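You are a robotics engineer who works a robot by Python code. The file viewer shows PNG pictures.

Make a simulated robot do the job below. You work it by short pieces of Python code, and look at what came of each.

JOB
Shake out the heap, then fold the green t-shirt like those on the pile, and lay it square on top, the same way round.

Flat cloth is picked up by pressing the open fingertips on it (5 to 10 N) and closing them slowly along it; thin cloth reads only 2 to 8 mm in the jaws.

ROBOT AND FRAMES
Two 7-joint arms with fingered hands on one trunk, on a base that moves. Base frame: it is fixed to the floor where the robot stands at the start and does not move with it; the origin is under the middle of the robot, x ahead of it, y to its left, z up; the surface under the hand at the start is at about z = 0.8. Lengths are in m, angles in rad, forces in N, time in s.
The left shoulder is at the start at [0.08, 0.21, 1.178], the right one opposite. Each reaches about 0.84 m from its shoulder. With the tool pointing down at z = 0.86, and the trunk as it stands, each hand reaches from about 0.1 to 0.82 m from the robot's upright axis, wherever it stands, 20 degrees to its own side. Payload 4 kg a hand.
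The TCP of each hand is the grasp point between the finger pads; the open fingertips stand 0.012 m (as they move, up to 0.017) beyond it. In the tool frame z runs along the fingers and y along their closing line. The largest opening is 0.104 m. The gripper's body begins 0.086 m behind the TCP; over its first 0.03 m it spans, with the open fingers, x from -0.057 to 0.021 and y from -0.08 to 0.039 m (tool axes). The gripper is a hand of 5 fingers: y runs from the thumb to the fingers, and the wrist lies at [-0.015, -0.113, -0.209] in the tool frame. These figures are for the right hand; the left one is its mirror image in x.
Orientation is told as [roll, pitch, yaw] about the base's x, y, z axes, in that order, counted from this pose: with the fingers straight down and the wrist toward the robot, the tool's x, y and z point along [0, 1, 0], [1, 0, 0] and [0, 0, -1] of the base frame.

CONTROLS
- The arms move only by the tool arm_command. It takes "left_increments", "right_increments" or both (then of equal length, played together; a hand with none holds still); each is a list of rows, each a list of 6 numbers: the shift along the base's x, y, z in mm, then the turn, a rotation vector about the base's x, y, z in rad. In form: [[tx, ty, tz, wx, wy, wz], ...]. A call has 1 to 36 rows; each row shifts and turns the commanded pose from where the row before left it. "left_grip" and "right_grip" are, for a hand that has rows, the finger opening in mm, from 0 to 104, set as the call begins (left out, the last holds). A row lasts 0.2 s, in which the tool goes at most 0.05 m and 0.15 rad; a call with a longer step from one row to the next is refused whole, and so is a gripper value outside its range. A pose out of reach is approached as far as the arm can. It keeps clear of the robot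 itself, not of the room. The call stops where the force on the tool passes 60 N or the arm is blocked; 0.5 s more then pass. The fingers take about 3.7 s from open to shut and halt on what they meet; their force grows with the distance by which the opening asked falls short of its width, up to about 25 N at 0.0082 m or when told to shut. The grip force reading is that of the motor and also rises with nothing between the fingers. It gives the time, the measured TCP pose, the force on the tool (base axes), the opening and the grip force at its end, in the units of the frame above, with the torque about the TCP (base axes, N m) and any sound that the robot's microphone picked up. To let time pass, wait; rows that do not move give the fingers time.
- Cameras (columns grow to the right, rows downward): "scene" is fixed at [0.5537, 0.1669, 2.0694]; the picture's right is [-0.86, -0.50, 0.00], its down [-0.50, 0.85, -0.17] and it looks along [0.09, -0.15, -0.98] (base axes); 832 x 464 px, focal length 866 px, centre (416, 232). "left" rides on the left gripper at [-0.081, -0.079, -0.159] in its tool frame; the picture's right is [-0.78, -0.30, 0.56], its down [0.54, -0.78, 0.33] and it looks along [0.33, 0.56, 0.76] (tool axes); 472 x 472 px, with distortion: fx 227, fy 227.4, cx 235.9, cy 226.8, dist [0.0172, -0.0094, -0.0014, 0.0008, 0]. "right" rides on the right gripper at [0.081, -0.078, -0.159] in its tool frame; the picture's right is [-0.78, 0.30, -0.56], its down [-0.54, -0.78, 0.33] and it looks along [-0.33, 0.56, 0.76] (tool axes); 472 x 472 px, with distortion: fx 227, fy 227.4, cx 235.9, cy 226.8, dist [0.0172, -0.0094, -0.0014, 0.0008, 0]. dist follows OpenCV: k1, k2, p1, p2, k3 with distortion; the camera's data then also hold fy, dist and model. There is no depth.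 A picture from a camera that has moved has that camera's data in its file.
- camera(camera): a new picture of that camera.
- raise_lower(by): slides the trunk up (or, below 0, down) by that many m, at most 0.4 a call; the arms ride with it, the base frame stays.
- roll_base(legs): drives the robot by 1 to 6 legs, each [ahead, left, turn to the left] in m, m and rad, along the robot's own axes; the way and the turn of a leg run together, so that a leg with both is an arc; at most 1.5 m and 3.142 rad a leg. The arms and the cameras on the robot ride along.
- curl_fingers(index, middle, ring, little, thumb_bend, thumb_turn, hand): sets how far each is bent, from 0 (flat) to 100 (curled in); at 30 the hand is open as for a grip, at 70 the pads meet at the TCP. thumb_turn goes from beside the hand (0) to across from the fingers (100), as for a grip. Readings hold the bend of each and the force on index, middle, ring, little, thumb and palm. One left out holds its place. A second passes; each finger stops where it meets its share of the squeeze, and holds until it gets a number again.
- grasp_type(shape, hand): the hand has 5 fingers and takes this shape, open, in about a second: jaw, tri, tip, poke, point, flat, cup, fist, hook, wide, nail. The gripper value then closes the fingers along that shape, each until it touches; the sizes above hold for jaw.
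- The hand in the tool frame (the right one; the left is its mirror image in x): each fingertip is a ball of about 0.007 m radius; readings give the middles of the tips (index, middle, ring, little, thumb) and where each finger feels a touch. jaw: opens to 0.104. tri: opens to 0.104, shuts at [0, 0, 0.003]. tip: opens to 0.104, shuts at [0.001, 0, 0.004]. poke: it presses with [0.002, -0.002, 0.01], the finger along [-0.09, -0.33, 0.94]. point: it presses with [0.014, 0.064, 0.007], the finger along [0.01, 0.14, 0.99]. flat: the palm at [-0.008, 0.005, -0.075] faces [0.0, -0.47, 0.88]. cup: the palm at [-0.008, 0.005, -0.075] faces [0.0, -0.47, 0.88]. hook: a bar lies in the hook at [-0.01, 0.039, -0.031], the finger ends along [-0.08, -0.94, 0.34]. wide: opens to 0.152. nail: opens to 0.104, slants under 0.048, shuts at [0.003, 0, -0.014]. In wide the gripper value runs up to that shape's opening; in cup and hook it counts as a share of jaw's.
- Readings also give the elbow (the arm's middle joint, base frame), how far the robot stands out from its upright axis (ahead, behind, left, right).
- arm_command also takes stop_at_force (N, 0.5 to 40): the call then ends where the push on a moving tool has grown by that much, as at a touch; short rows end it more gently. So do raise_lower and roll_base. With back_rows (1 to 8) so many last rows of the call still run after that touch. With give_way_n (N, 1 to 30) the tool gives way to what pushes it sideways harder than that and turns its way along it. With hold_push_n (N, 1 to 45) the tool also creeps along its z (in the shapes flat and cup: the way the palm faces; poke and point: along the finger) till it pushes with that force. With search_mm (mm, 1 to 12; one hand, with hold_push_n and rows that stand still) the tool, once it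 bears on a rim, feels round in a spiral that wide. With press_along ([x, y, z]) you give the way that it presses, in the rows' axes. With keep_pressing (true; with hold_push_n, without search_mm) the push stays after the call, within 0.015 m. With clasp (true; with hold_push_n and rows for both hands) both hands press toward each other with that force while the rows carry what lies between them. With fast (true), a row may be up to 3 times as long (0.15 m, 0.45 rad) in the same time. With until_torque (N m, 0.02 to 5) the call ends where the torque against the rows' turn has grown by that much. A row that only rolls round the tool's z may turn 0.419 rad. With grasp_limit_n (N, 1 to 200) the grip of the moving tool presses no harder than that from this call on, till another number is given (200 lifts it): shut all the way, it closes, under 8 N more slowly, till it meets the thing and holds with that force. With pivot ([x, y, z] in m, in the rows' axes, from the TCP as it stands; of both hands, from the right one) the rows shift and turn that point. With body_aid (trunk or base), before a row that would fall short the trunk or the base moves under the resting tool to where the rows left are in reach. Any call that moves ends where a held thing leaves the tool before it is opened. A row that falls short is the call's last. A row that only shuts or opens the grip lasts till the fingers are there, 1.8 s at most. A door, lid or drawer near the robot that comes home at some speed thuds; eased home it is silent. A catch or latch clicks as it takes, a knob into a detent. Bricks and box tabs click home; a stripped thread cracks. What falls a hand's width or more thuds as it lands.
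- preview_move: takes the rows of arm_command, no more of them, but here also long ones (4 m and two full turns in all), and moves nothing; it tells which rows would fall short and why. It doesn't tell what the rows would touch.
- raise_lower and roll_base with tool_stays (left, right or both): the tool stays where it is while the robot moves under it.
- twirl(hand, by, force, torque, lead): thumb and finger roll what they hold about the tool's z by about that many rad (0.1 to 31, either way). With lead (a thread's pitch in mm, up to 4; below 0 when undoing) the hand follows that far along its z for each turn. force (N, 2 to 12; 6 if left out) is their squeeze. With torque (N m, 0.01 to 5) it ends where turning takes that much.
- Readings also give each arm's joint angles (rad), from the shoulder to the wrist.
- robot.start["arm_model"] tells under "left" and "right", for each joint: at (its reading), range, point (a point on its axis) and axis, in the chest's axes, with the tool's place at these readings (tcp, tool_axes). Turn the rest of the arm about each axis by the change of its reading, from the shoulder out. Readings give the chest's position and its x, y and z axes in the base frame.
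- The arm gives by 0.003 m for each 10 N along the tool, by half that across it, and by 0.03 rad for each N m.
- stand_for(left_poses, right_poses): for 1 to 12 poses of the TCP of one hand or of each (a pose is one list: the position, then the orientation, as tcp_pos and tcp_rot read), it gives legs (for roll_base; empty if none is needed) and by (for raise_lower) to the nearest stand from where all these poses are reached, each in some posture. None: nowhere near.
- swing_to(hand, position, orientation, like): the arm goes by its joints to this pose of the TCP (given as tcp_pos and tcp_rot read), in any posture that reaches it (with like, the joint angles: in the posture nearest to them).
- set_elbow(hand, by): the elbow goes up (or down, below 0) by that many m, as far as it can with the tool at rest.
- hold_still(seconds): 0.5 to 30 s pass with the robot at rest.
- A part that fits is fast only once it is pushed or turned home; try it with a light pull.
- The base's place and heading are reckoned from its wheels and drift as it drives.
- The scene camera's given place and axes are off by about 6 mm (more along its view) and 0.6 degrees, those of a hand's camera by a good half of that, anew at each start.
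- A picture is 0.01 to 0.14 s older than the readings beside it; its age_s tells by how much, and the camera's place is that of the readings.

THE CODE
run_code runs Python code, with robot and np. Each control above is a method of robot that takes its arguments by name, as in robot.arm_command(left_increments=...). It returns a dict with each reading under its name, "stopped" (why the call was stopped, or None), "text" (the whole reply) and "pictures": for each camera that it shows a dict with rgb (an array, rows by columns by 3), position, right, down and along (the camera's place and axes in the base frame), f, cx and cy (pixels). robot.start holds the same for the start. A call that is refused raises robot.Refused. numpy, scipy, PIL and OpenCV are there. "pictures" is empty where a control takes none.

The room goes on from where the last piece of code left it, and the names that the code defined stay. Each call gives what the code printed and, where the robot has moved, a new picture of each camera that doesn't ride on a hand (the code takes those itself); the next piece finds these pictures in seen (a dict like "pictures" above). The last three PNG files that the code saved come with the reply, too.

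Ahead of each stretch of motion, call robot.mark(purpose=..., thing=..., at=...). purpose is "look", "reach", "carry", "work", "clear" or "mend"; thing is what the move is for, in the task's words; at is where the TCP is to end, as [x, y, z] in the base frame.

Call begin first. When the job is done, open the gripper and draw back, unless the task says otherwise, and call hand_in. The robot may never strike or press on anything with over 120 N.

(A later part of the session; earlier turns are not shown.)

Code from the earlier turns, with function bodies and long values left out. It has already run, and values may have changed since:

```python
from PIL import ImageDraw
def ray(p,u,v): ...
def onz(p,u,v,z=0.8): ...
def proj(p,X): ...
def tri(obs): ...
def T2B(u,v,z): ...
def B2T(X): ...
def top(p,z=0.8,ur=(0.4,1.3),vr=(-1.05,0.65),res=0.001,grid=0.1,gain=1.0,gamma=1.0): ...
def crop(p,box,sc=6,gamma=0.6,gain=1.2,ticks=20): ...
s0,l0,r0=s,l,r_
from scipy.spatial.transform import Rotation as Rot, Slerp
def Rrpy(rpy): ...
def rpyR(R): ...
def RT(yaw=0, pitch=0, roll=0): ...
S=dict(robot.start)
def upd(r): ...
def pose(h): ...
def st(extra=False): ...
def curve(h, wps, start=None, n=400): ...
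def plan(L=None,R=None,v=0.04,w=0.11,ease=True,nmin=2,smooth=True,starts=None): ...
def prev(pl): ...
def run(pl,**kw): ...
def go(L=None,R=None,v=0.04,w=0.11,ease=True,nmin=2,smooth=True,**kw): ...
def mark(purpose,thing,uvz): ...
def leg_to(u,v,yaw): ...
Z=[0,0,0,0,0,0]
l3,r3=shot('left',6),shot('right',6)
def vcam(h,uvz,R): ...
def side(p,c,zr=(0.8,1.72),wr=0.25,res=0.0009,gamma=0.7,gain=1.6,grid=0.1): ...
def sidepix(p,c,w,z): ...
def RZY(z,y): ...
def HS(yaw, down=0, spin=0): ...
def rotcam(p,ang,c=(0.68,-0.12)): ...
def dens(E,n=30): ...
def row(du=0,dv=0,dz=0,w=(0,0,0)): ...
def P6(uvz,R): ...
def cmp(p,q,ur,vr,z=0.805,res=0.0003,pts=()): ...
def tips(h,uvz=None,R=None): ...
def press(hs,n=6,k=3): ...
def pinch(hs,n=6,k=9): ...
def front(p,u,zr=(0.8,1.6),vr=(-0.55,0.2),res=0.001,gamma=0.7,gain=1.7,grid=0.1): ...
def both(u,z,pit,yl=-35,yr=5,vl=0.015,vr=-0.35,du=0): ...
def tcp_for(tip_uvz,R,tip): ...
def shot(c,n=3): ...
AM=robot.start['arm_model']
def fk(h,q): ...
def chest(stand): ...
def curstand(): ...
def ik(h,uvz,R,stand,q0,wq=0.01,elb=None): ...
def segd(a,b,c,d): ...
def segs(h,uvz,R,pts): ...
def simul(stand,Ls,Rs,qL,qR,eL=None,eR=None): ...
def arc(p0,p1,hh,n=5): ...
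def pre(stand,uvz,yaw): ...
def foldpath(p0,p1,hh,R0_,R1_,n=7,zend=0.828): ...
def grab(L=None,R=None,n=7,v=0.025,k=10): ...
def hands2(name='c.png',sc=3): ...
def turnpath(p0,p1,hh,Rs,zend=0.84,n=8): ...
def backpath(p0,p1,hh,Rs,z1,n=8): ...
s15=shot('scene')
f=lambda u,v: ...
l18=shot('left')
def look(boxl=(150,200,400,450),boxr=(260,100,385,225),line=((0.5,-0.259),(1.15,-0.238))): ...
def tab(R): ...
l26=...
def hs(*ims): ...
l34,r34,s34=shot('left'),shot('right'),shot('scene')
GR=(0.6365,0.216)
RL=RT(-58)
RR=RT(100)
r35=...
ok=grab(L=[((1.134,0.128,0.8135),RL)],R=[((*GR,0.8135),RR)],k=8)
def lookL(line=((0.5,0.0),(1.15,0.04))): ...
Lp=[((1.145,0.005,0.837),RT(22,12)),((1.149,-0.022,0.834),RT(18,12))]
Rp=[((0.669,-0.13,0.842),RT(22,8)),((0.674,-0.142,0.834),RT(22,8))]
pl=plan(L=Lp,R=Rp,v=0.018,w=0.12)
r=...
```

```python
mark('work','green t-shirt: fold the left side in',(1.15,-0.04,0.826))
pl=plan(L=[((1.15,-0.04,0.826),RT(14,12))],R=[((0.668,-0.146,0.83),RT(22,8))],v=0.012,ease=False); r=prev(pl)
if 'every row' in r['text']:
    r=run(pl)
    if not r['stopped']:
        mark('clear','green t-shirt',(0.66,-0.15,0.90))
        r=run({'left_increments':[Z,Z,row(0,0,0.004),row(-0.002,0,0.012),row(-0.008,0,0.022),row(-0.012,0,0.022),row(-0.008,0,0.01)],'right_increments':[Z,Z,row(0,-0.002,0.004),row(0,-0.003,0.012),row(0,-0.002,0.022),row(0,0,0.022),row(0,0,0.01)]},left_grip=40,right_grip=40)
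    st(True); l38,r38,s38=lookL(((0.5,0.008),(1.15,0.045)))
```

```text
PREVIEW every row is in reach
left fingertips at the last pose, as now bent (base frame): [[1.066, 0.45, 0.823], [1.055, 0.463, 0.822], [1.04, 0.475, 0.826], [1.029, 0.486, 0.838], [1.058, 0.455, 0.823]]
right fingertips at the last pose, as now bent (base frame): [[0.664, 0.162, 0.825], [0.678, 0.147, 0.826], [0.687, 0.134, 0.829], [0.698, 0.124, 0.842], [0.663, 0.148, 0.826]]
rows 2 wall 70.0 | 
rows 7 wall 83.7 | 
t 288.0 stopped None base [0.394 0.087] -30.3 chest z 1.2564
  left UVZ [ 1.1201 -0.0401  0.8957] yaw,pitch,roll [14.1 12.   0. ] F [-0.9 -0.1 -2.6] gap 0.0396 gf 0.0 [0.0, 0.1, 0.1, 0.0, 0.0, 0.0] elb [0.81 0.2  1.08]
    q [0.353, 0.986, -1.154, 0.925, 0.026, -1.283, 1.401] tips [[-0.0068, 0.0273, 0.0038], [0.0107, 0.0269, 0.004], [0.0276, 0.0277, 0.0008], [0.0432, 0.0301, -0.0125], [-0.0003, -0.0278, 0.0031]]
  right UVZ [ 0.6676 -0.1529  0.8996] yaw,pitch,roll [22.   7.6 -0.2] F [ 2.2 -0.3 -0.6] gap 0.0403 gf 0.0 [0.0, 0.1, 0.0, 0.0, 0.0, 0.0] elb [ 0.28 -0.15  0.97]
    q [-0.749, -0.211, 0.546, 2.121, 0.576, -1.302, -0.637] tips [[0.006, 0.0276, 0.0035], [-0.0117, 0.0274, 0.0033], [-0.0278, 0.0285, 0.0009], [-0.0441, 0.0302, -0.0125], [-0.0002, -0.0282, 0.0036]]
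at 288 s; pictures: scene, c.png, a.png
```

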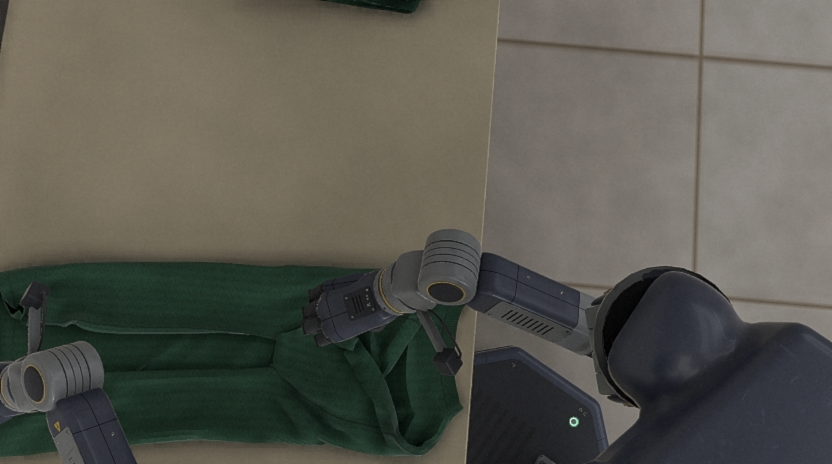

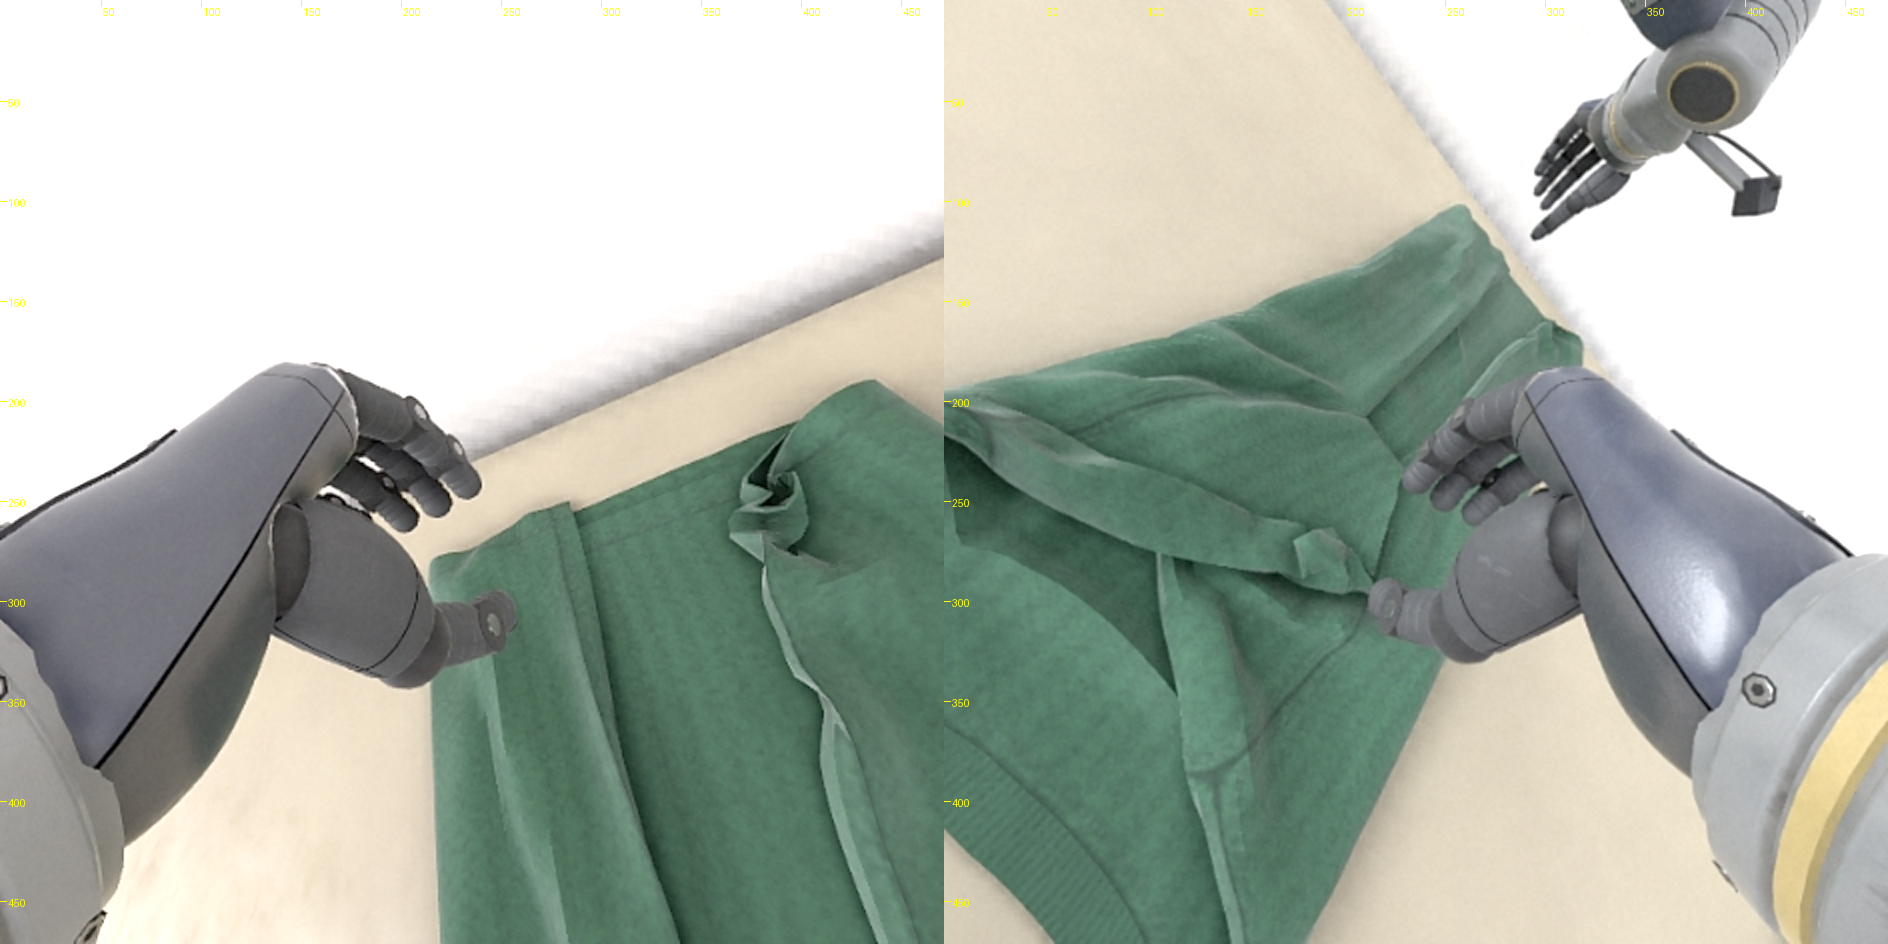

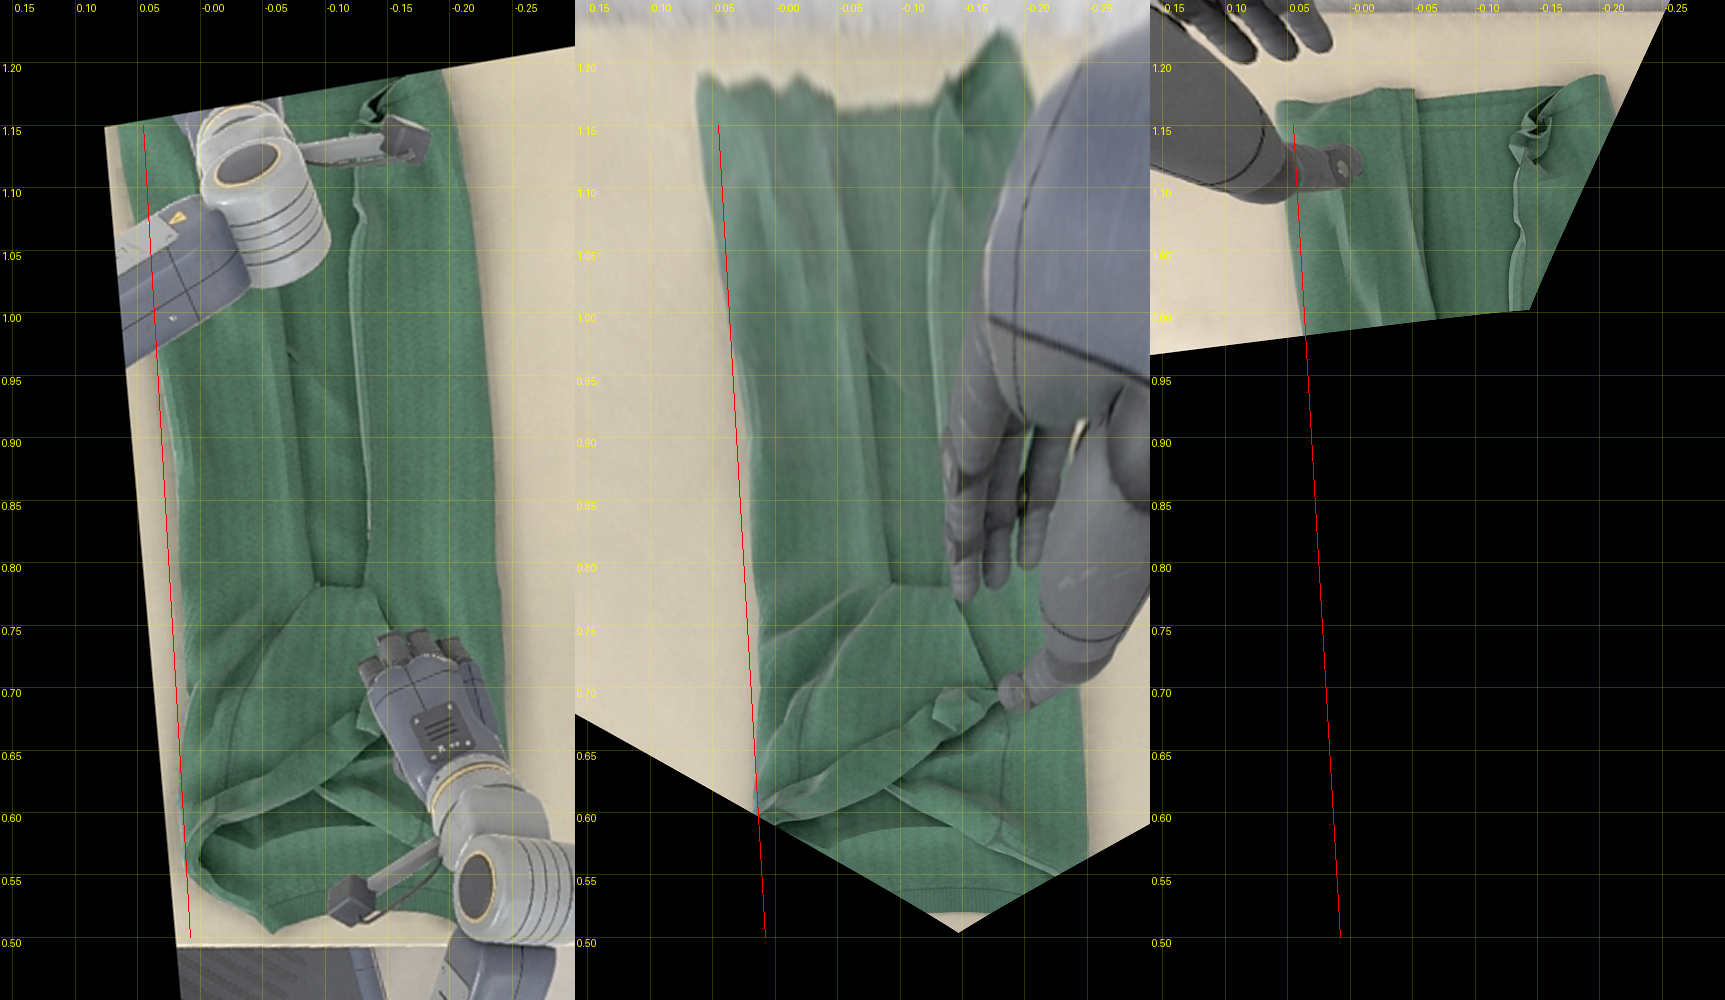

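```python
for k,v in S.items():
    if k not in('text','pictures'): print(k,v)
for h in('left','right'):
    P=np.array(AM[h]['point']); print(h,np.round(P,3).tolist(),np.round(np.linalg.norm(P[3]-P[1]),3),np.round(np.linalg.norm(P[5]-P[3]),3))
hs(crop(s38,(400,200,832,464),3,0.6,1.5,50)).save('a.png')
hs(crop(r34,(0,150,160,400),4,0.7,1.4,50),crop(r35,(0,150,160,400),4,0.7,1.4,50)).save('b.png')
```

```text
stopped None
clock 288.0
left_tcp_pos [1.0306, 0.4406, 0.8957]
left_tcp_rot [0.0, -0.209, 0.686]
left_contact_force [-0.8, -0.5, -2.6]
left_torque [0.13, -0.54, -0.23]
left_finger_gap 0.0396
left_grip_force 0.0
left_shape jaw
left_bend [55.0, 54.0, 54.0, 54.0, 55.0, 100.0]
left_finger forces [0.0, 0.1, 0.1, 0.0, 0.0, 0.0]
left_fingertips [[-0.0068, 0.0273, 0.0038], [0.0107, 0.0269, 0.004], [0.0276, 0.0277, 0.0008], [0.0432, 0.0301, -0.0125], [-0.0003, -0.0278, 0.0031]]
left_joint angles [0.353, 0.986, -1.154, 0.925, 0.026, -1.283, 1.401]
left_elbow [0.652, 0.526, 1.084]
right_tcp_pos [0.6692, 0.1459, 0.8996]
right_tcp_rot [-0.003, -0.133, 0.824]
right_contact_force [2.1, 0.7, -0.6]
right_torque [0.04, 0.07, -0.02]
right_finger_gap 0.0403
right_grip_force 0.0
right_shape jaw
right_bend [55.0, 54.0, 55.0, 54.0, 55.0, 100.0]
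right_finger forces [0.0, 0.1, 0.0, 0.0, 0.0, 0.0]
right_fingertips [[0.006, 0.0276, 0.0035], [-0.0117, 0.0274, 0.0033], [-0.0278, 0.0285, 0.0009], [-0.0441, 0.0302, -0.0125], [-0.0002, -0.0282, 0.0036]]
right_joint angles [-0.749, -0.211, 0.546, 2.121, 0.576, -1.302, -0.637]
right_elbow [0.313, -0.014, 0.967]
trunk travel left (down, up) [-0.632, 0.208]
robot x, y, heading [0.3196, 0.247, -0.089]
stands out [0.73, 0.27, 0.39, 0.31]
chest position [0.3244, 0.2432, 1.2564]
chest axes [[0.996, -0.0895, -0.0023], [0.0895, 0.996, -0.0002], [0.0023, 0.0, 1.0]]
arm_model {'left': {'at': [0.98419, 1.60117, -0.89239, 1.63799, 1.26048, -1.70833, 0.53285], 'range': [[-1.8675, 1.8675], [-1.15192, 2.16421], [-2.56563, 2.56563], [0.03491, 2.56563], [-2.86234, 2.86234], [-2.00713, 2.00713], [-3.00197, 3.00197]], 'point': [[0.0763, 0.2094, 0.0704], [0.0765, 0.2094, 0.0004], [0.1263, 0.2844, 0.0033], [0.2297, 0.4681, -0.0024], [0.2752, 0.4039, 0.0561], [0.3971, 0.3015, 0.1837], [0.4394, 0.3017, 0.128]], 'axis': [[-0.003, -0.0005, 1.0], [0.8328, -0.5535, 0.0022], [-0.5531, -0.8325, -0.0323], [0.538, -0.3273, -0.7768], [-0.5975, 0.502, -0.6253], [-0.4019, -0.8623, -0.3082], [-0.6054, -0.0023, 0.7959]], 'slides': [False, False, False, False, False, False, False], 'tcp': [0.5115, 0.287, -0.0251], 'tool_axes': [[-0.0028, 1.0, 0.0007], [1.0, 0.0028, 0.0046], [0.0046, 0.0007, -1.0]]}, 'right': {'at': [0.5058, 1.42873, -0.93829, 1.49278, 0.85818, -1.7078, 0.68277], 'range': [[-1.8675, 1.8675], [-1.15192, 2.16421], [-2.56563, 2.56563], [0.03491, 2.56563], [-2.86234, 2.86234], [-2.00713, 2.00713], [-3.00197, 3.00197]], 'point': [[0.0763, -0.2106, 0.0702], [0.0765, -0.2106, 0.0002], [0.1545, -0.2537, -0.0123], [0.3272, -0.3677, -0.0533], [0.3613, -0.2971, 0.0055], [0.4691, -0.1695, 0.1227], [0.5115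, -0.1695, 0.067]], 'axis': [[0.003, 0.0005, -1.0], [-0.4845, -0.8748, -0.0019], [0.8664, -0.4796, -0.1393], [-0.1889, -0.5729, 0.7976], [0.5284, 0.6253, 0.5743], [0.5028, -0.7755, 0.3818], [0.6056, 0.0009, -0.7958]], 'slides': [False, False, False, False, False, False, False], 'tcp': [0.5836, -0.1544, -0.086], 'tool_axes': [[-0.0009, 1.0, 0.0005], [1.0, 0.0009, 0.0047], [0.0047, 0.0005, -1.0]]}}
left joints allow a turn about the tool's z of [2.094, -0.698]
stopped in row 6 (left hand) the force on the tool changed by as much as was asked; the commanded pose now lies on the row's line, as far along as the tool got
left_mean force [1.03, 1.48, 6.51]
right_mean force [1.37, -0.75, 6.57]
right joints allow a turn about the tool's z of [1.92, -0.873]
left_touch [None, None, None, None, [-0.0041, -0.0381, 0.0119]]
left hand out of reach, approached as far as the arm can row 1
stopped in row 3 (right hand) the held thing left the tool; the commanded pose is now the measured one
left [[0.076, 0.209, 0.07], [0.076, 0.209, 0.0], [0.126, 0.284, 0.003], [0.23, 0.468, -0.002], [0.275, 0.404, 0.056], [0.397, 0.302, 0.184], [0.439, 0.302, 0.128]] 0.301 0.301
right [[0.076, -0.211, 0.07], [0.076, -0.211, 0.0], [0.154, -0.254, -0.012], [0.327, -0.368, -0.053], [0.361, -0.297, 0.006], [0.469, -0.17, 0.123], [0.511, -0.17, 0.067]] 0.301 0.301
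at 288 s; pictures: a.png, b.png
```

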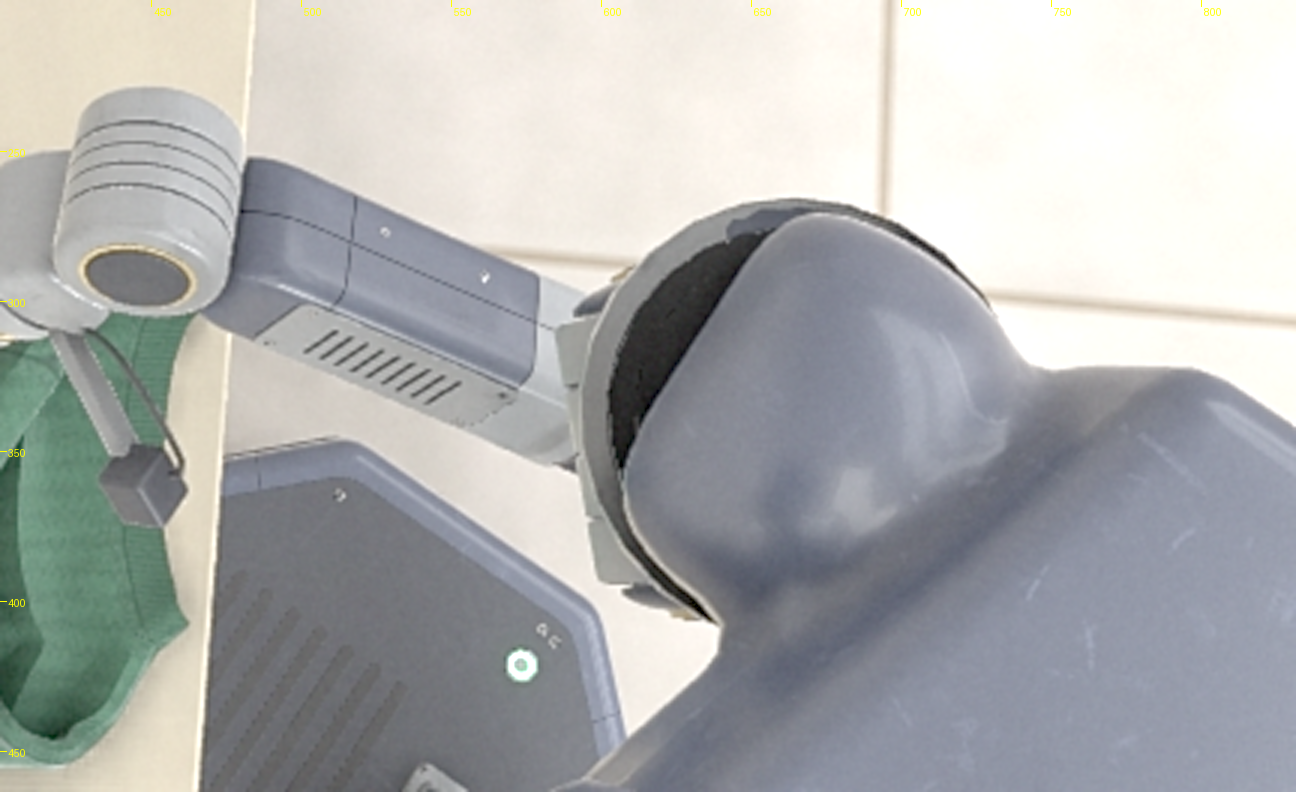

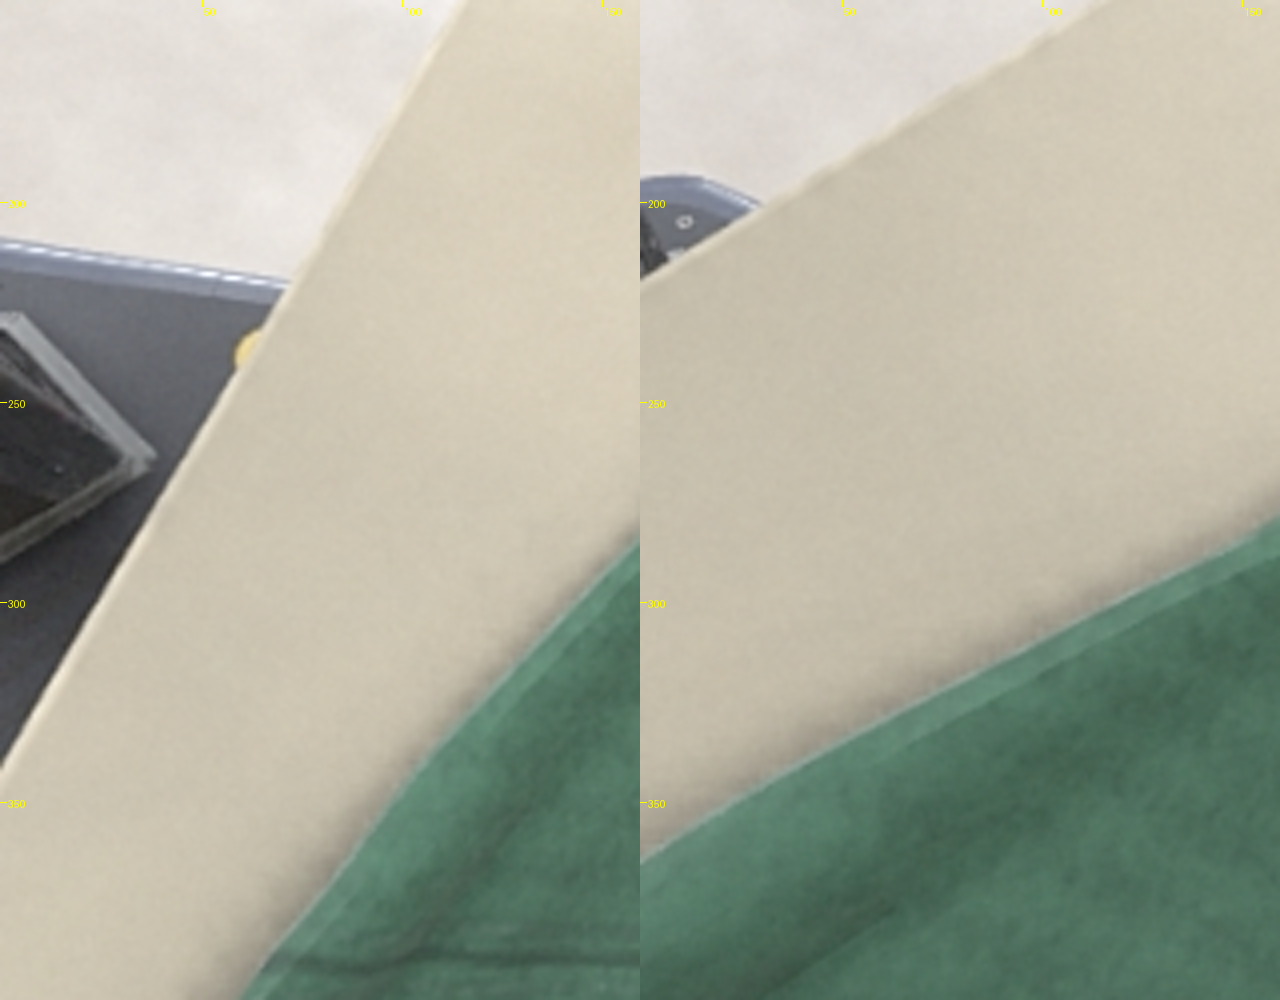

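```python
x,y,h=S['robot x, y, heading']; c=np.array([x,y,0]); Rb_=Rot.from_euler('z',-h).as_matrix()
for z in(0.2,0.25,0.3,0.35):
    print(z,[np.round(Rb_@(onz(p,u,v,z)-c),3) for p,u,v in[(r34,38,265),(r34,4,228),(r34,0,297),(s38,542,455),(s38,516,346),(s38,596,400)]])
X,e=tri([(r34,38,265),(s38,542,455)]); print(np.round(Rb_@(X-c),3),e)
# chest outline from the earlier stand
hs(crop(s15,(430,30,832,464),2,0.6,1.5,50)).save('a.png')
```

```text
0.2 [array([-0.07 ,  0.086,  0.2  ]), array([-0.204,  0.089,  0.2  ]), array([-0.05 , -0.019,  0.2  ]), array([-0.06 , -0.092,  0.2  ]), array([ 0.112, -0.248,  0.2  ]), array([-0.09 , -0.252,  0.2  ])]
0.25 [array([-0.06 ,  0.088,  0.25 ]), array([-0.186,  0.09 ,  0.25 ]), array([-0.042, -0.011,  0.25 ]), array([-0.052, -0.091,  0.25 ]), array([ 0.115, -0.243,  0.25 ]), array([-0.081, -0.247,  0.25 ])]
0.3 [array([-0.05 ,  0.089,  0.3  ]), array([-0.168,  0.091,  0.3  ]), array([-0.033, -0.003,  0.3  ]), array([-0.044, -0.09 ,  0.3  ]), array([ 0.119, -0.238,  0.3  ]), array([-0.073, -0.242,  0.3  ])]
0.35 [array([-0.041,  0.091,  0.35 ]), array([-0.151,  0.093,  0.35 ]), array([-0.024,  0.004,  0.35 ]), array([-0.036, -0.09 ,  0.35 ]), array([ 0.122, -0.233,  0.35 ]), array([-0.064, -0.237,  0.35 ])]
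[-0.286 -0.032 -1.042] [array([-10.3,  10.9]), array([-6.9, 24.5])]
at 288 s; pictures: a.png
```

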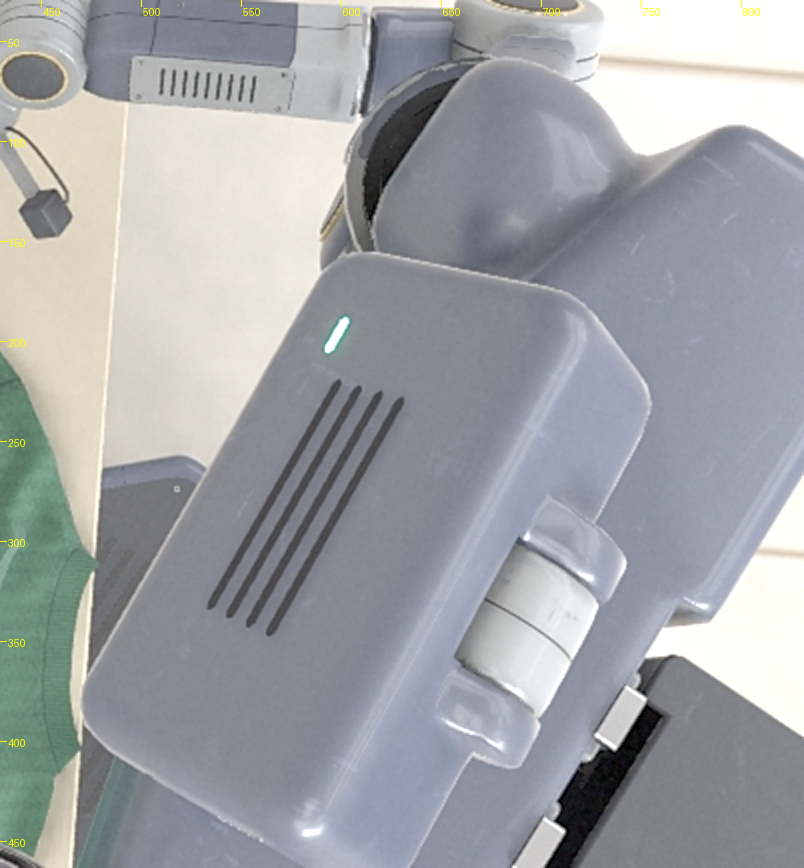

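```python
hs(crop(l26,(0,40,110,270),4,1.6,1.0,20),crop(l18,(280,0,472,170),5,2.2,1.0,20)).save('a.png')
for nm,p,pts in[('l26',l26,[(5,235),(2,225),(20,225)]),('l18',l18,[(385,85),(312,145),(320,10),(387,92)])]:
    for u,v in pts:
        o,d=ray(p,u,v); print(nm,(u,v),np.round(B2T(o),2),np.round(B2T(d),3),'z.8',np.round(B2T(onz(p,u,v,0.8)),2),'z0',np.round(B2T(onz(p,u,v,0)),2))
names=[k for k,v in globals().items() if isinstance(v,dict) and 'rgb' in v and 'dist' in v]
for k in names:
    p=globals()[k]; uv=proj(p,T2B(0.3,-1.1,0.3))
    if 0<uv[0]<472 and 0<uv[1]<472: print(k,np.round(B2T(p['position']),2),np.round(uv))
```

```text
l26 (5, 235) [ 1.05 -0.07  1.01] [-0.095 -0.978 -0.184] z.8 [ 0.94 -1.18  0.8 ] z0 [ 0.52 -5.43  0.  ]
l26 (2, 225) [ 1.05 -0.07  1.01] [-0.127 -0.974 -0.186] z.8 [ 0.9  -1.16  0.8 ] z0 [ 0.36 -5.34  0.  ]
l26 (20, 225) [ 1.05 -0.07  1.01] [-0.115 -0.968 -0.225] z.8 [ 0.94 -0.97  0.8 ] z0 [ 0.53 -4.41  0.  ]
l18 (385, 85) [ 0.93 -0.05  0.91] [ 0.026 -0.995 -0.092] z.8 [ 0.96 -1.22  0.8 ] z0 [ 1.19 -9.86  0.  ]
l18 (312, 145) [ 0.93 -0.05  0.91] [ 0.293 -0.949 -0.117] z.8 [ 1.2  -0.93  0.8 ] z0 [ 3.2  -7.42  0.  ]
l18 (320, 10) [ 0.93 -0.05  0.91] [ 0.075 -0.975  0.209] z.8 [0.89 0.45 0.8 ] z0 [0.6  4.19 0.  ]
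l18 (387, 92) [ 0.93 -0.05  0.91] [ 0.03  -0.993 -0.114] z.8 [ 0.96 -1.    0.8 ] z0 [ 1.17 -7.95  0.  ]
r0 [ 0.43 -0.28  1.25] [268. 342.]
l2 [ 0.49 -0.15  1.05] [333.  74.]
l3 [ 0.5  -0.14  1.25] [325. 115.]
r3 [ 0.59 -0.33  1.53] [199. 457.]
l26 [ 1.05 -0.07  1.01] [91. 72.]
l27 [ 1.03 -0.14  0.98] [96. 64.]
l28 [ 1.06 -0.08  0.98] [87. 68.]
l29 [ 1.05 -0.08  0.99] [87. 69.]
l30 [1.08 0.02 0.99] [78. 75.]
at 288 s; pictures: a.png
```

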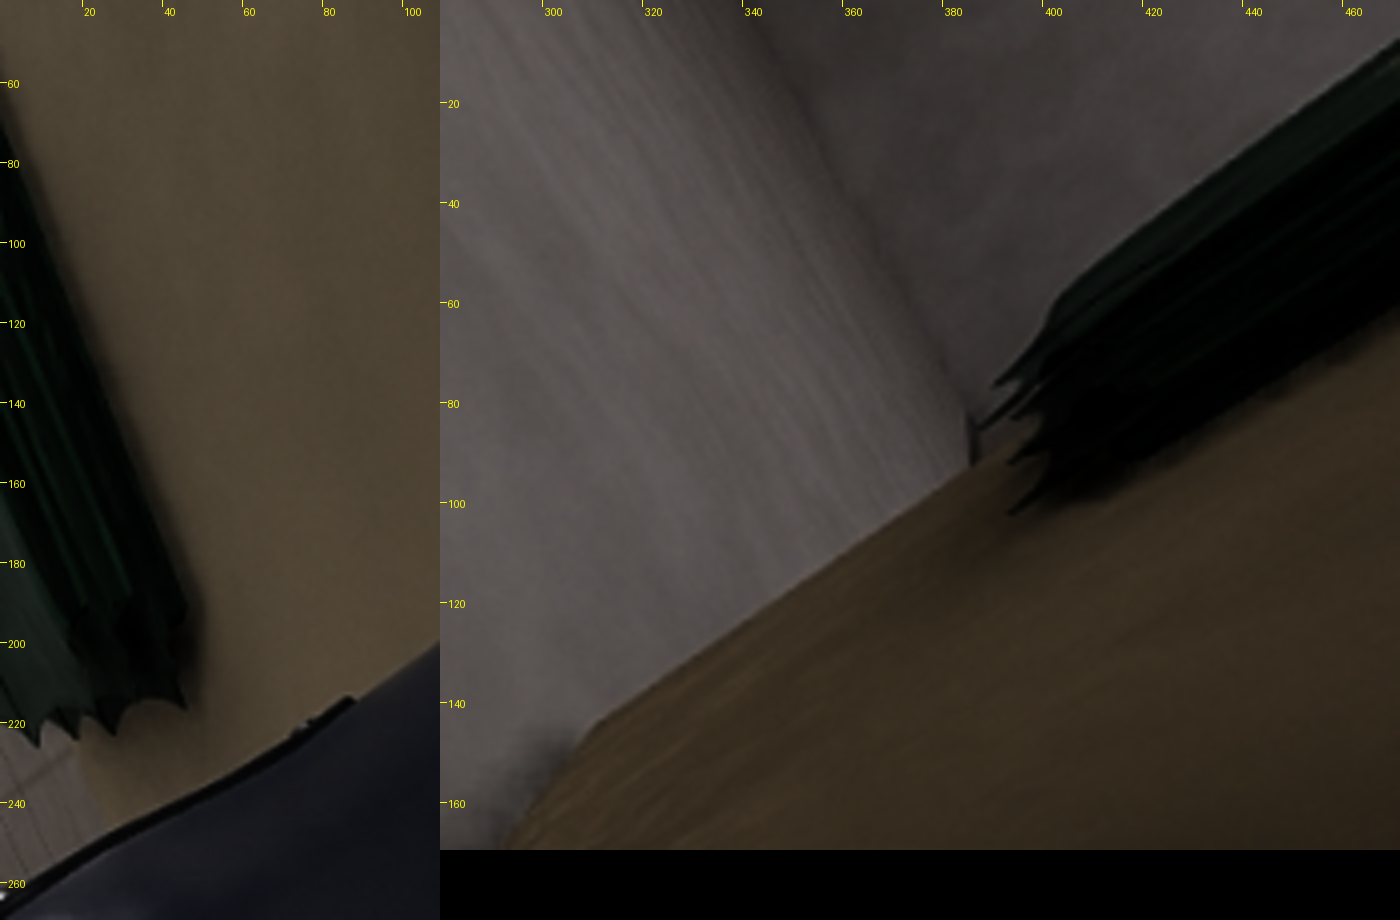

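```python
hs(crop(r0,(0,0,472,472),2,0.8,1.2,50),crop(l3,(0,0,472,472),2,0.8,1.2,50)).save('a.png')
ims=[]
for k in names:
    p=globals()[k]; uv=proj(p,T2B(0.76,-0.78,0.86))
    if 30<uv[0]<440 and 30<uv[1]<440: print(k,np.round(B2T(p['position']),2),np.round(uv))
hs(top(r0,z=0.86,ur=(0.5,1.02),vr=(-1.0,-0.55),res=0.0007,gamma=0.7,gain=1.5,grid=0.05),top(r3,z=0.86,ur=(0.5,1.02),vr=(-1.0,-0.55),res=0.0007,gamma=0.7,gain=1.5,grid=0.05)).save('b.png')
```

```text
r0 [ 0.43 -0.28  1.25] [295. 193.]
r1 [ 0.59 -0.33  1.25] [315. 327.]
l2 [ 0.49 -0.15  1.05] [145.  77.]
l3 [ 0.5  -0.14  1.25] [189. 142.]
r3 [ 0.59 -0.33  1.53] [245. 327.]
vc [ 0.37 -0.28  1.39] [431. 161.]
ra [ 0.51 -0.38  1.15] [355. 384.]
r9 [ 0.66 -0.36  0.99] [431. 297.]
r10 [ 0.51 -0.38  1.15] [355. 384.]
at 288 s; pictures: a.png, b.png
```

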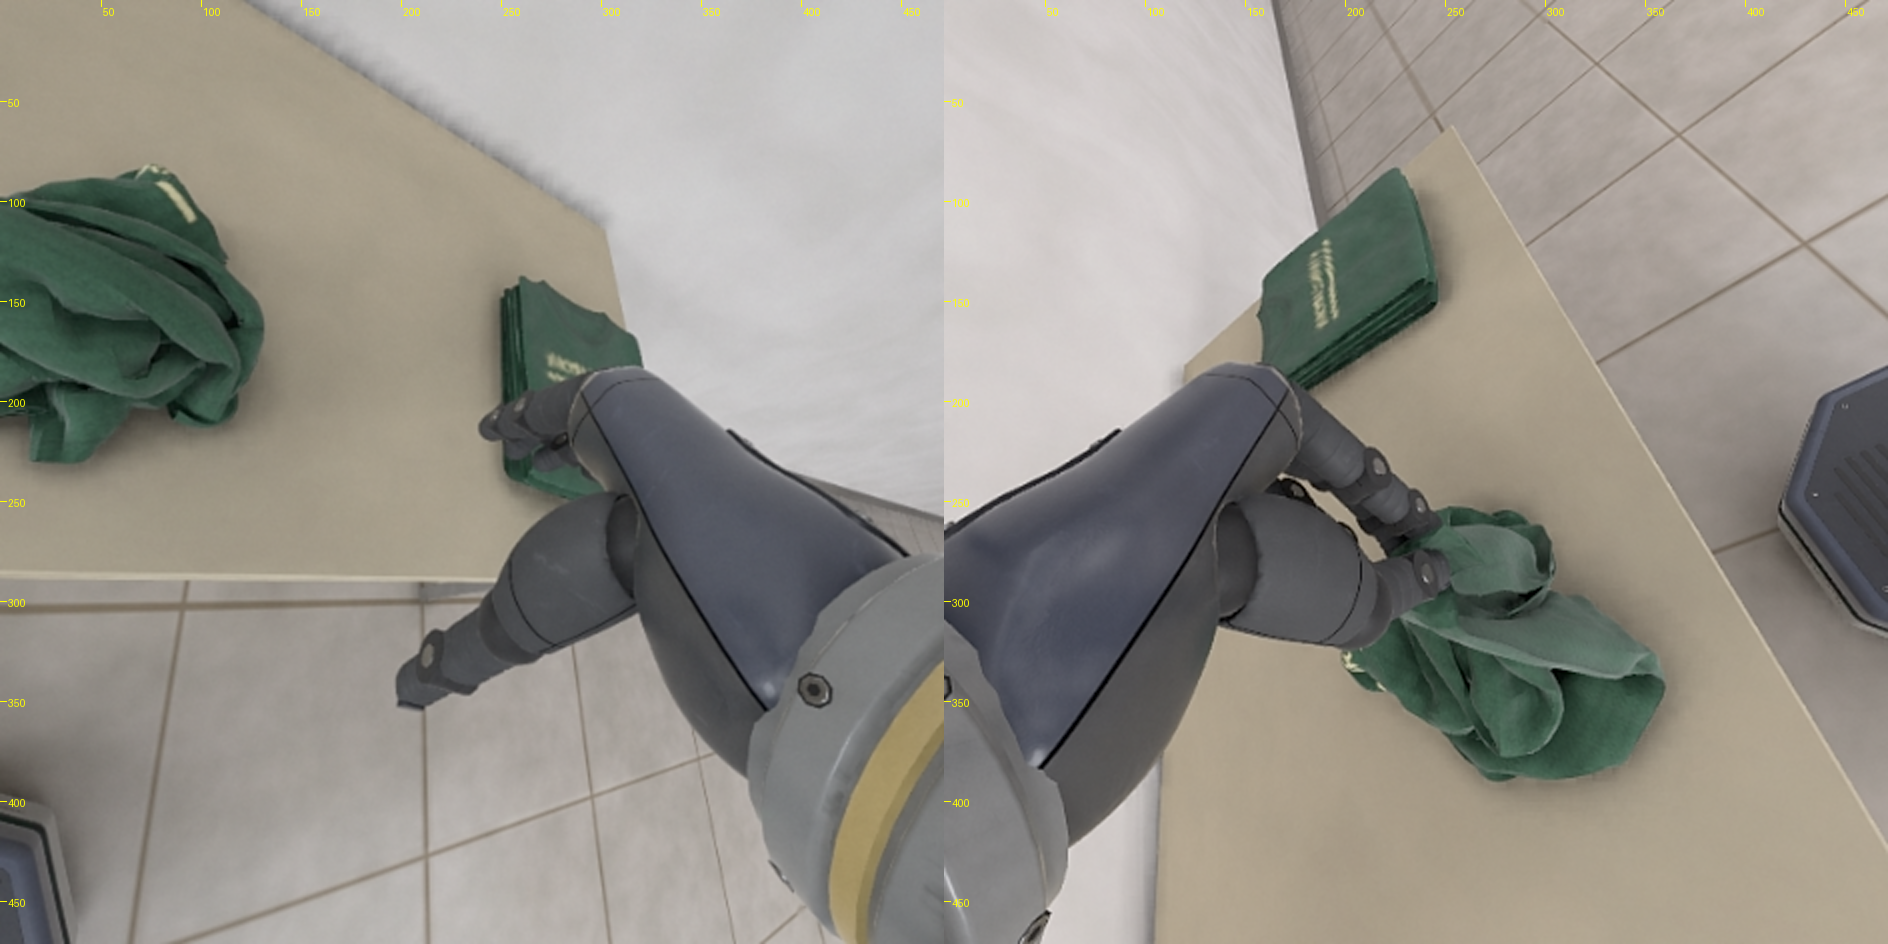

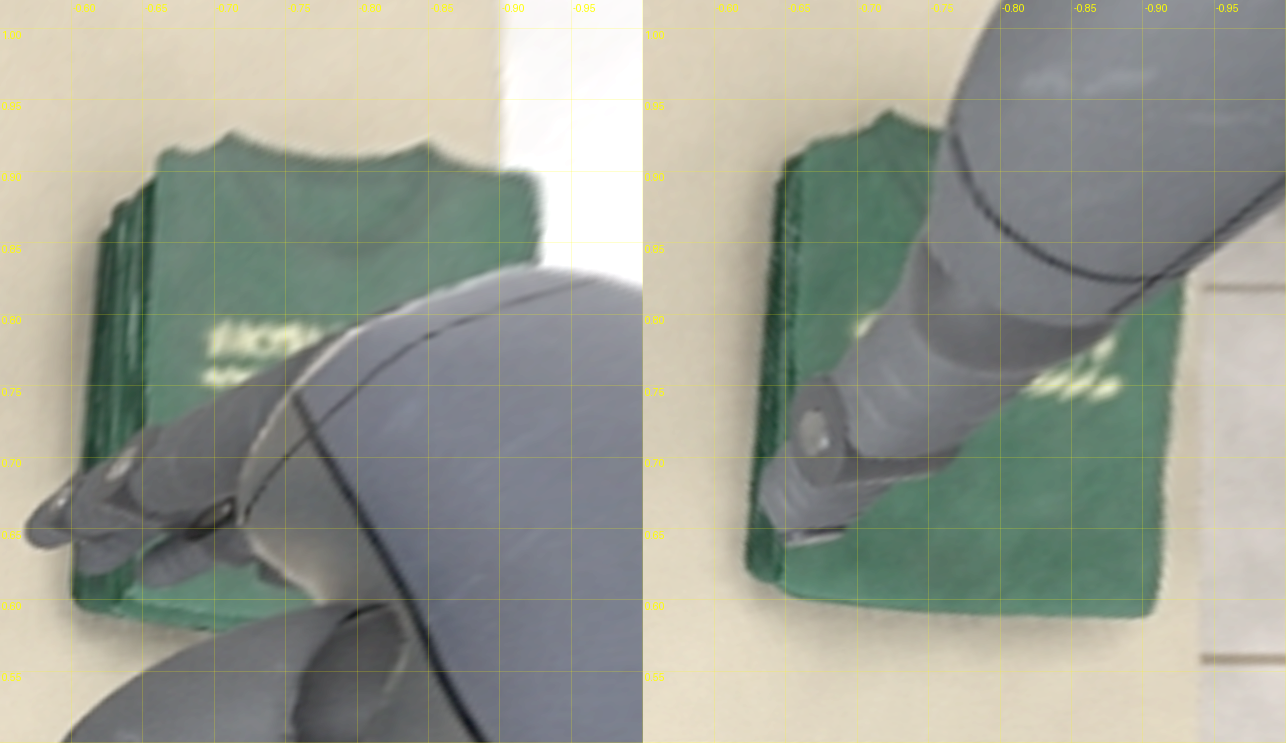

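```python
print('leg',np.round(B2T(onz(r0,212,297,0)),2),np.round(B2T(onz(r0,245,297,0)),2))
RR=RT(88,0)
path=[((0.62,-0.135,0.872),RT(75,2)),((0.60,-0.125,0.824),RR)]
pl=plan(R=path+[((0.515,-0.131,0.818),RR)],v=0.03,w=0.13); r=prev(pl)
q=np.array(S['right_joint angles'])
for p,R_ in path+[((0.515,-0.131,0.818),RR)]:
    q,e,pts=ik('right',p,R_,curstand(),q); print(np.round(q,2),round(e,4),np.round(pts[3],2),np.round(pts[5],2))
```

```text
leg [ 0.54 -0.96  0.  ] [ 0.54 -1.2   0.  ]
PREVIEW every row is in reach
right fingertips at the last pose, as now bent (base frame): [[0.506, 0.124, 0.814], [0.521, 0.13, 0.814], [0.537, 0.138, 0.818], [0.55, 0.146, 0.83], [0.533, 0.076, 0.815]]
[-1.82 -0.25  1.57  1.89  0.96 -1.75 -1.33] 0.0043 [ 0.32 -0.2   0.97] [ 0.59 -0.25  1.08]
[-1.82 -0.14  1.55  1.75  0.8  -1.83 -1.62] 0.0001 [ 0.33 -0.17  0.96] [ 0.61 -0.24  1.03]
[-1.32 -0.57  0.88  1.95  1.08 -1.55 -1.55] 0.0 [ 0.23 -0.25  1.01] [ 0.53 -0.24  1.03]
at 288 s; pictures: scene
```

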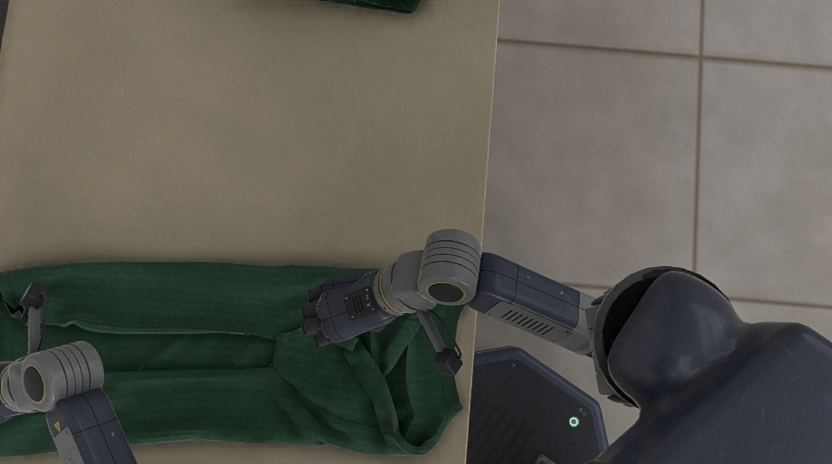

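```python
RR=RT(76,0)
mark('reach','green t-shirt: collar end',(0.612,-0.122,0.818))
pl=plan(R=[((0.625,-0.13,0.868),RT(66,1)),((0.612,-0.122,0.820),RR)],v=0.028,w=0.12); r=prev(pl); print(len(pl['right_increments']))
if 'every row' in r['text']:
    r=run(pl,right_grip=90)
    if not r['stopped']: r=press(['right'],6,3)
    st(True); print(np.round(tips('right'),3))
    l39,r39,s39=lookL(None)
```

```text
PREVIEW every row is in reach
right fingertips at the last pose, as now bent (base frame): [[0.595, 0.176, 0.816], [0.612, 0.179, 0.816], [0.628, 0.184, 0.82], [0.642, 0.189, 0.832], [0.611, 0.123, 0.817]]
10
rows 10 wall 14.6 | 
rows 3 wall 19.0 | 
t 291.5 stopped None base [0.394 0.087] -30.3 chest z 1.2564
  left UVZ [ 1.12   -0.0401  0.8958] yaw,pitch,roll [14.1 11.9 -0.1] F [-0.5  0.3 -2.7] gap 0.0396 gf 0.1 [0.1, 0.0, 0.0, 0.0, 0.1, 0.1] elb [0.81 0.2  1.08]
    q [0.353, 0.986, -1.154, 0.927, 0.028, -1.283, 1.401] tips [[-0.0068, 0.0273, 0.0038], [0.0107, 0.0269, 0.004], [0.0276, 0.0277, 0.0008], [0.0432, 0.0301, -0.0125], [-0.0003, -0.0278, 0.0031]]
  right UVZ [ 0.6125 -0.1217  0.8186] yaw,pitch,roll [75.8  0.2 -0.1] F [ 2.9 -1.   2.2] gap 0.0907 gf 0.0 [0.1, 0.0, 0.0, 0.0, 0.1, 0.0] elb [ 0.32 -0.14  0.96]
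    q [-0.773, -0.059, 0.599, 1.789, 0.695, -1.763, -1.55] tips [[0.0061, 0.0517, 0.0041], [-0.0109, 0.0522, 0.0041], [-0.028, 0.052, 0.0005], [-0.0422, 0.0516, -0.0159], [0.0005, -0.0537, 0.0033]]
[[ 0.619 -0.07   0.815]
 [ 0.636 -0.074  0.815]
 [ 0.652 -0.078  0.818]
 [ 0.666 -0.082  0.835]
 [ 0.599 -0.174  0.815]]
at 292 s; pictures: scene, c.png, a.png
```

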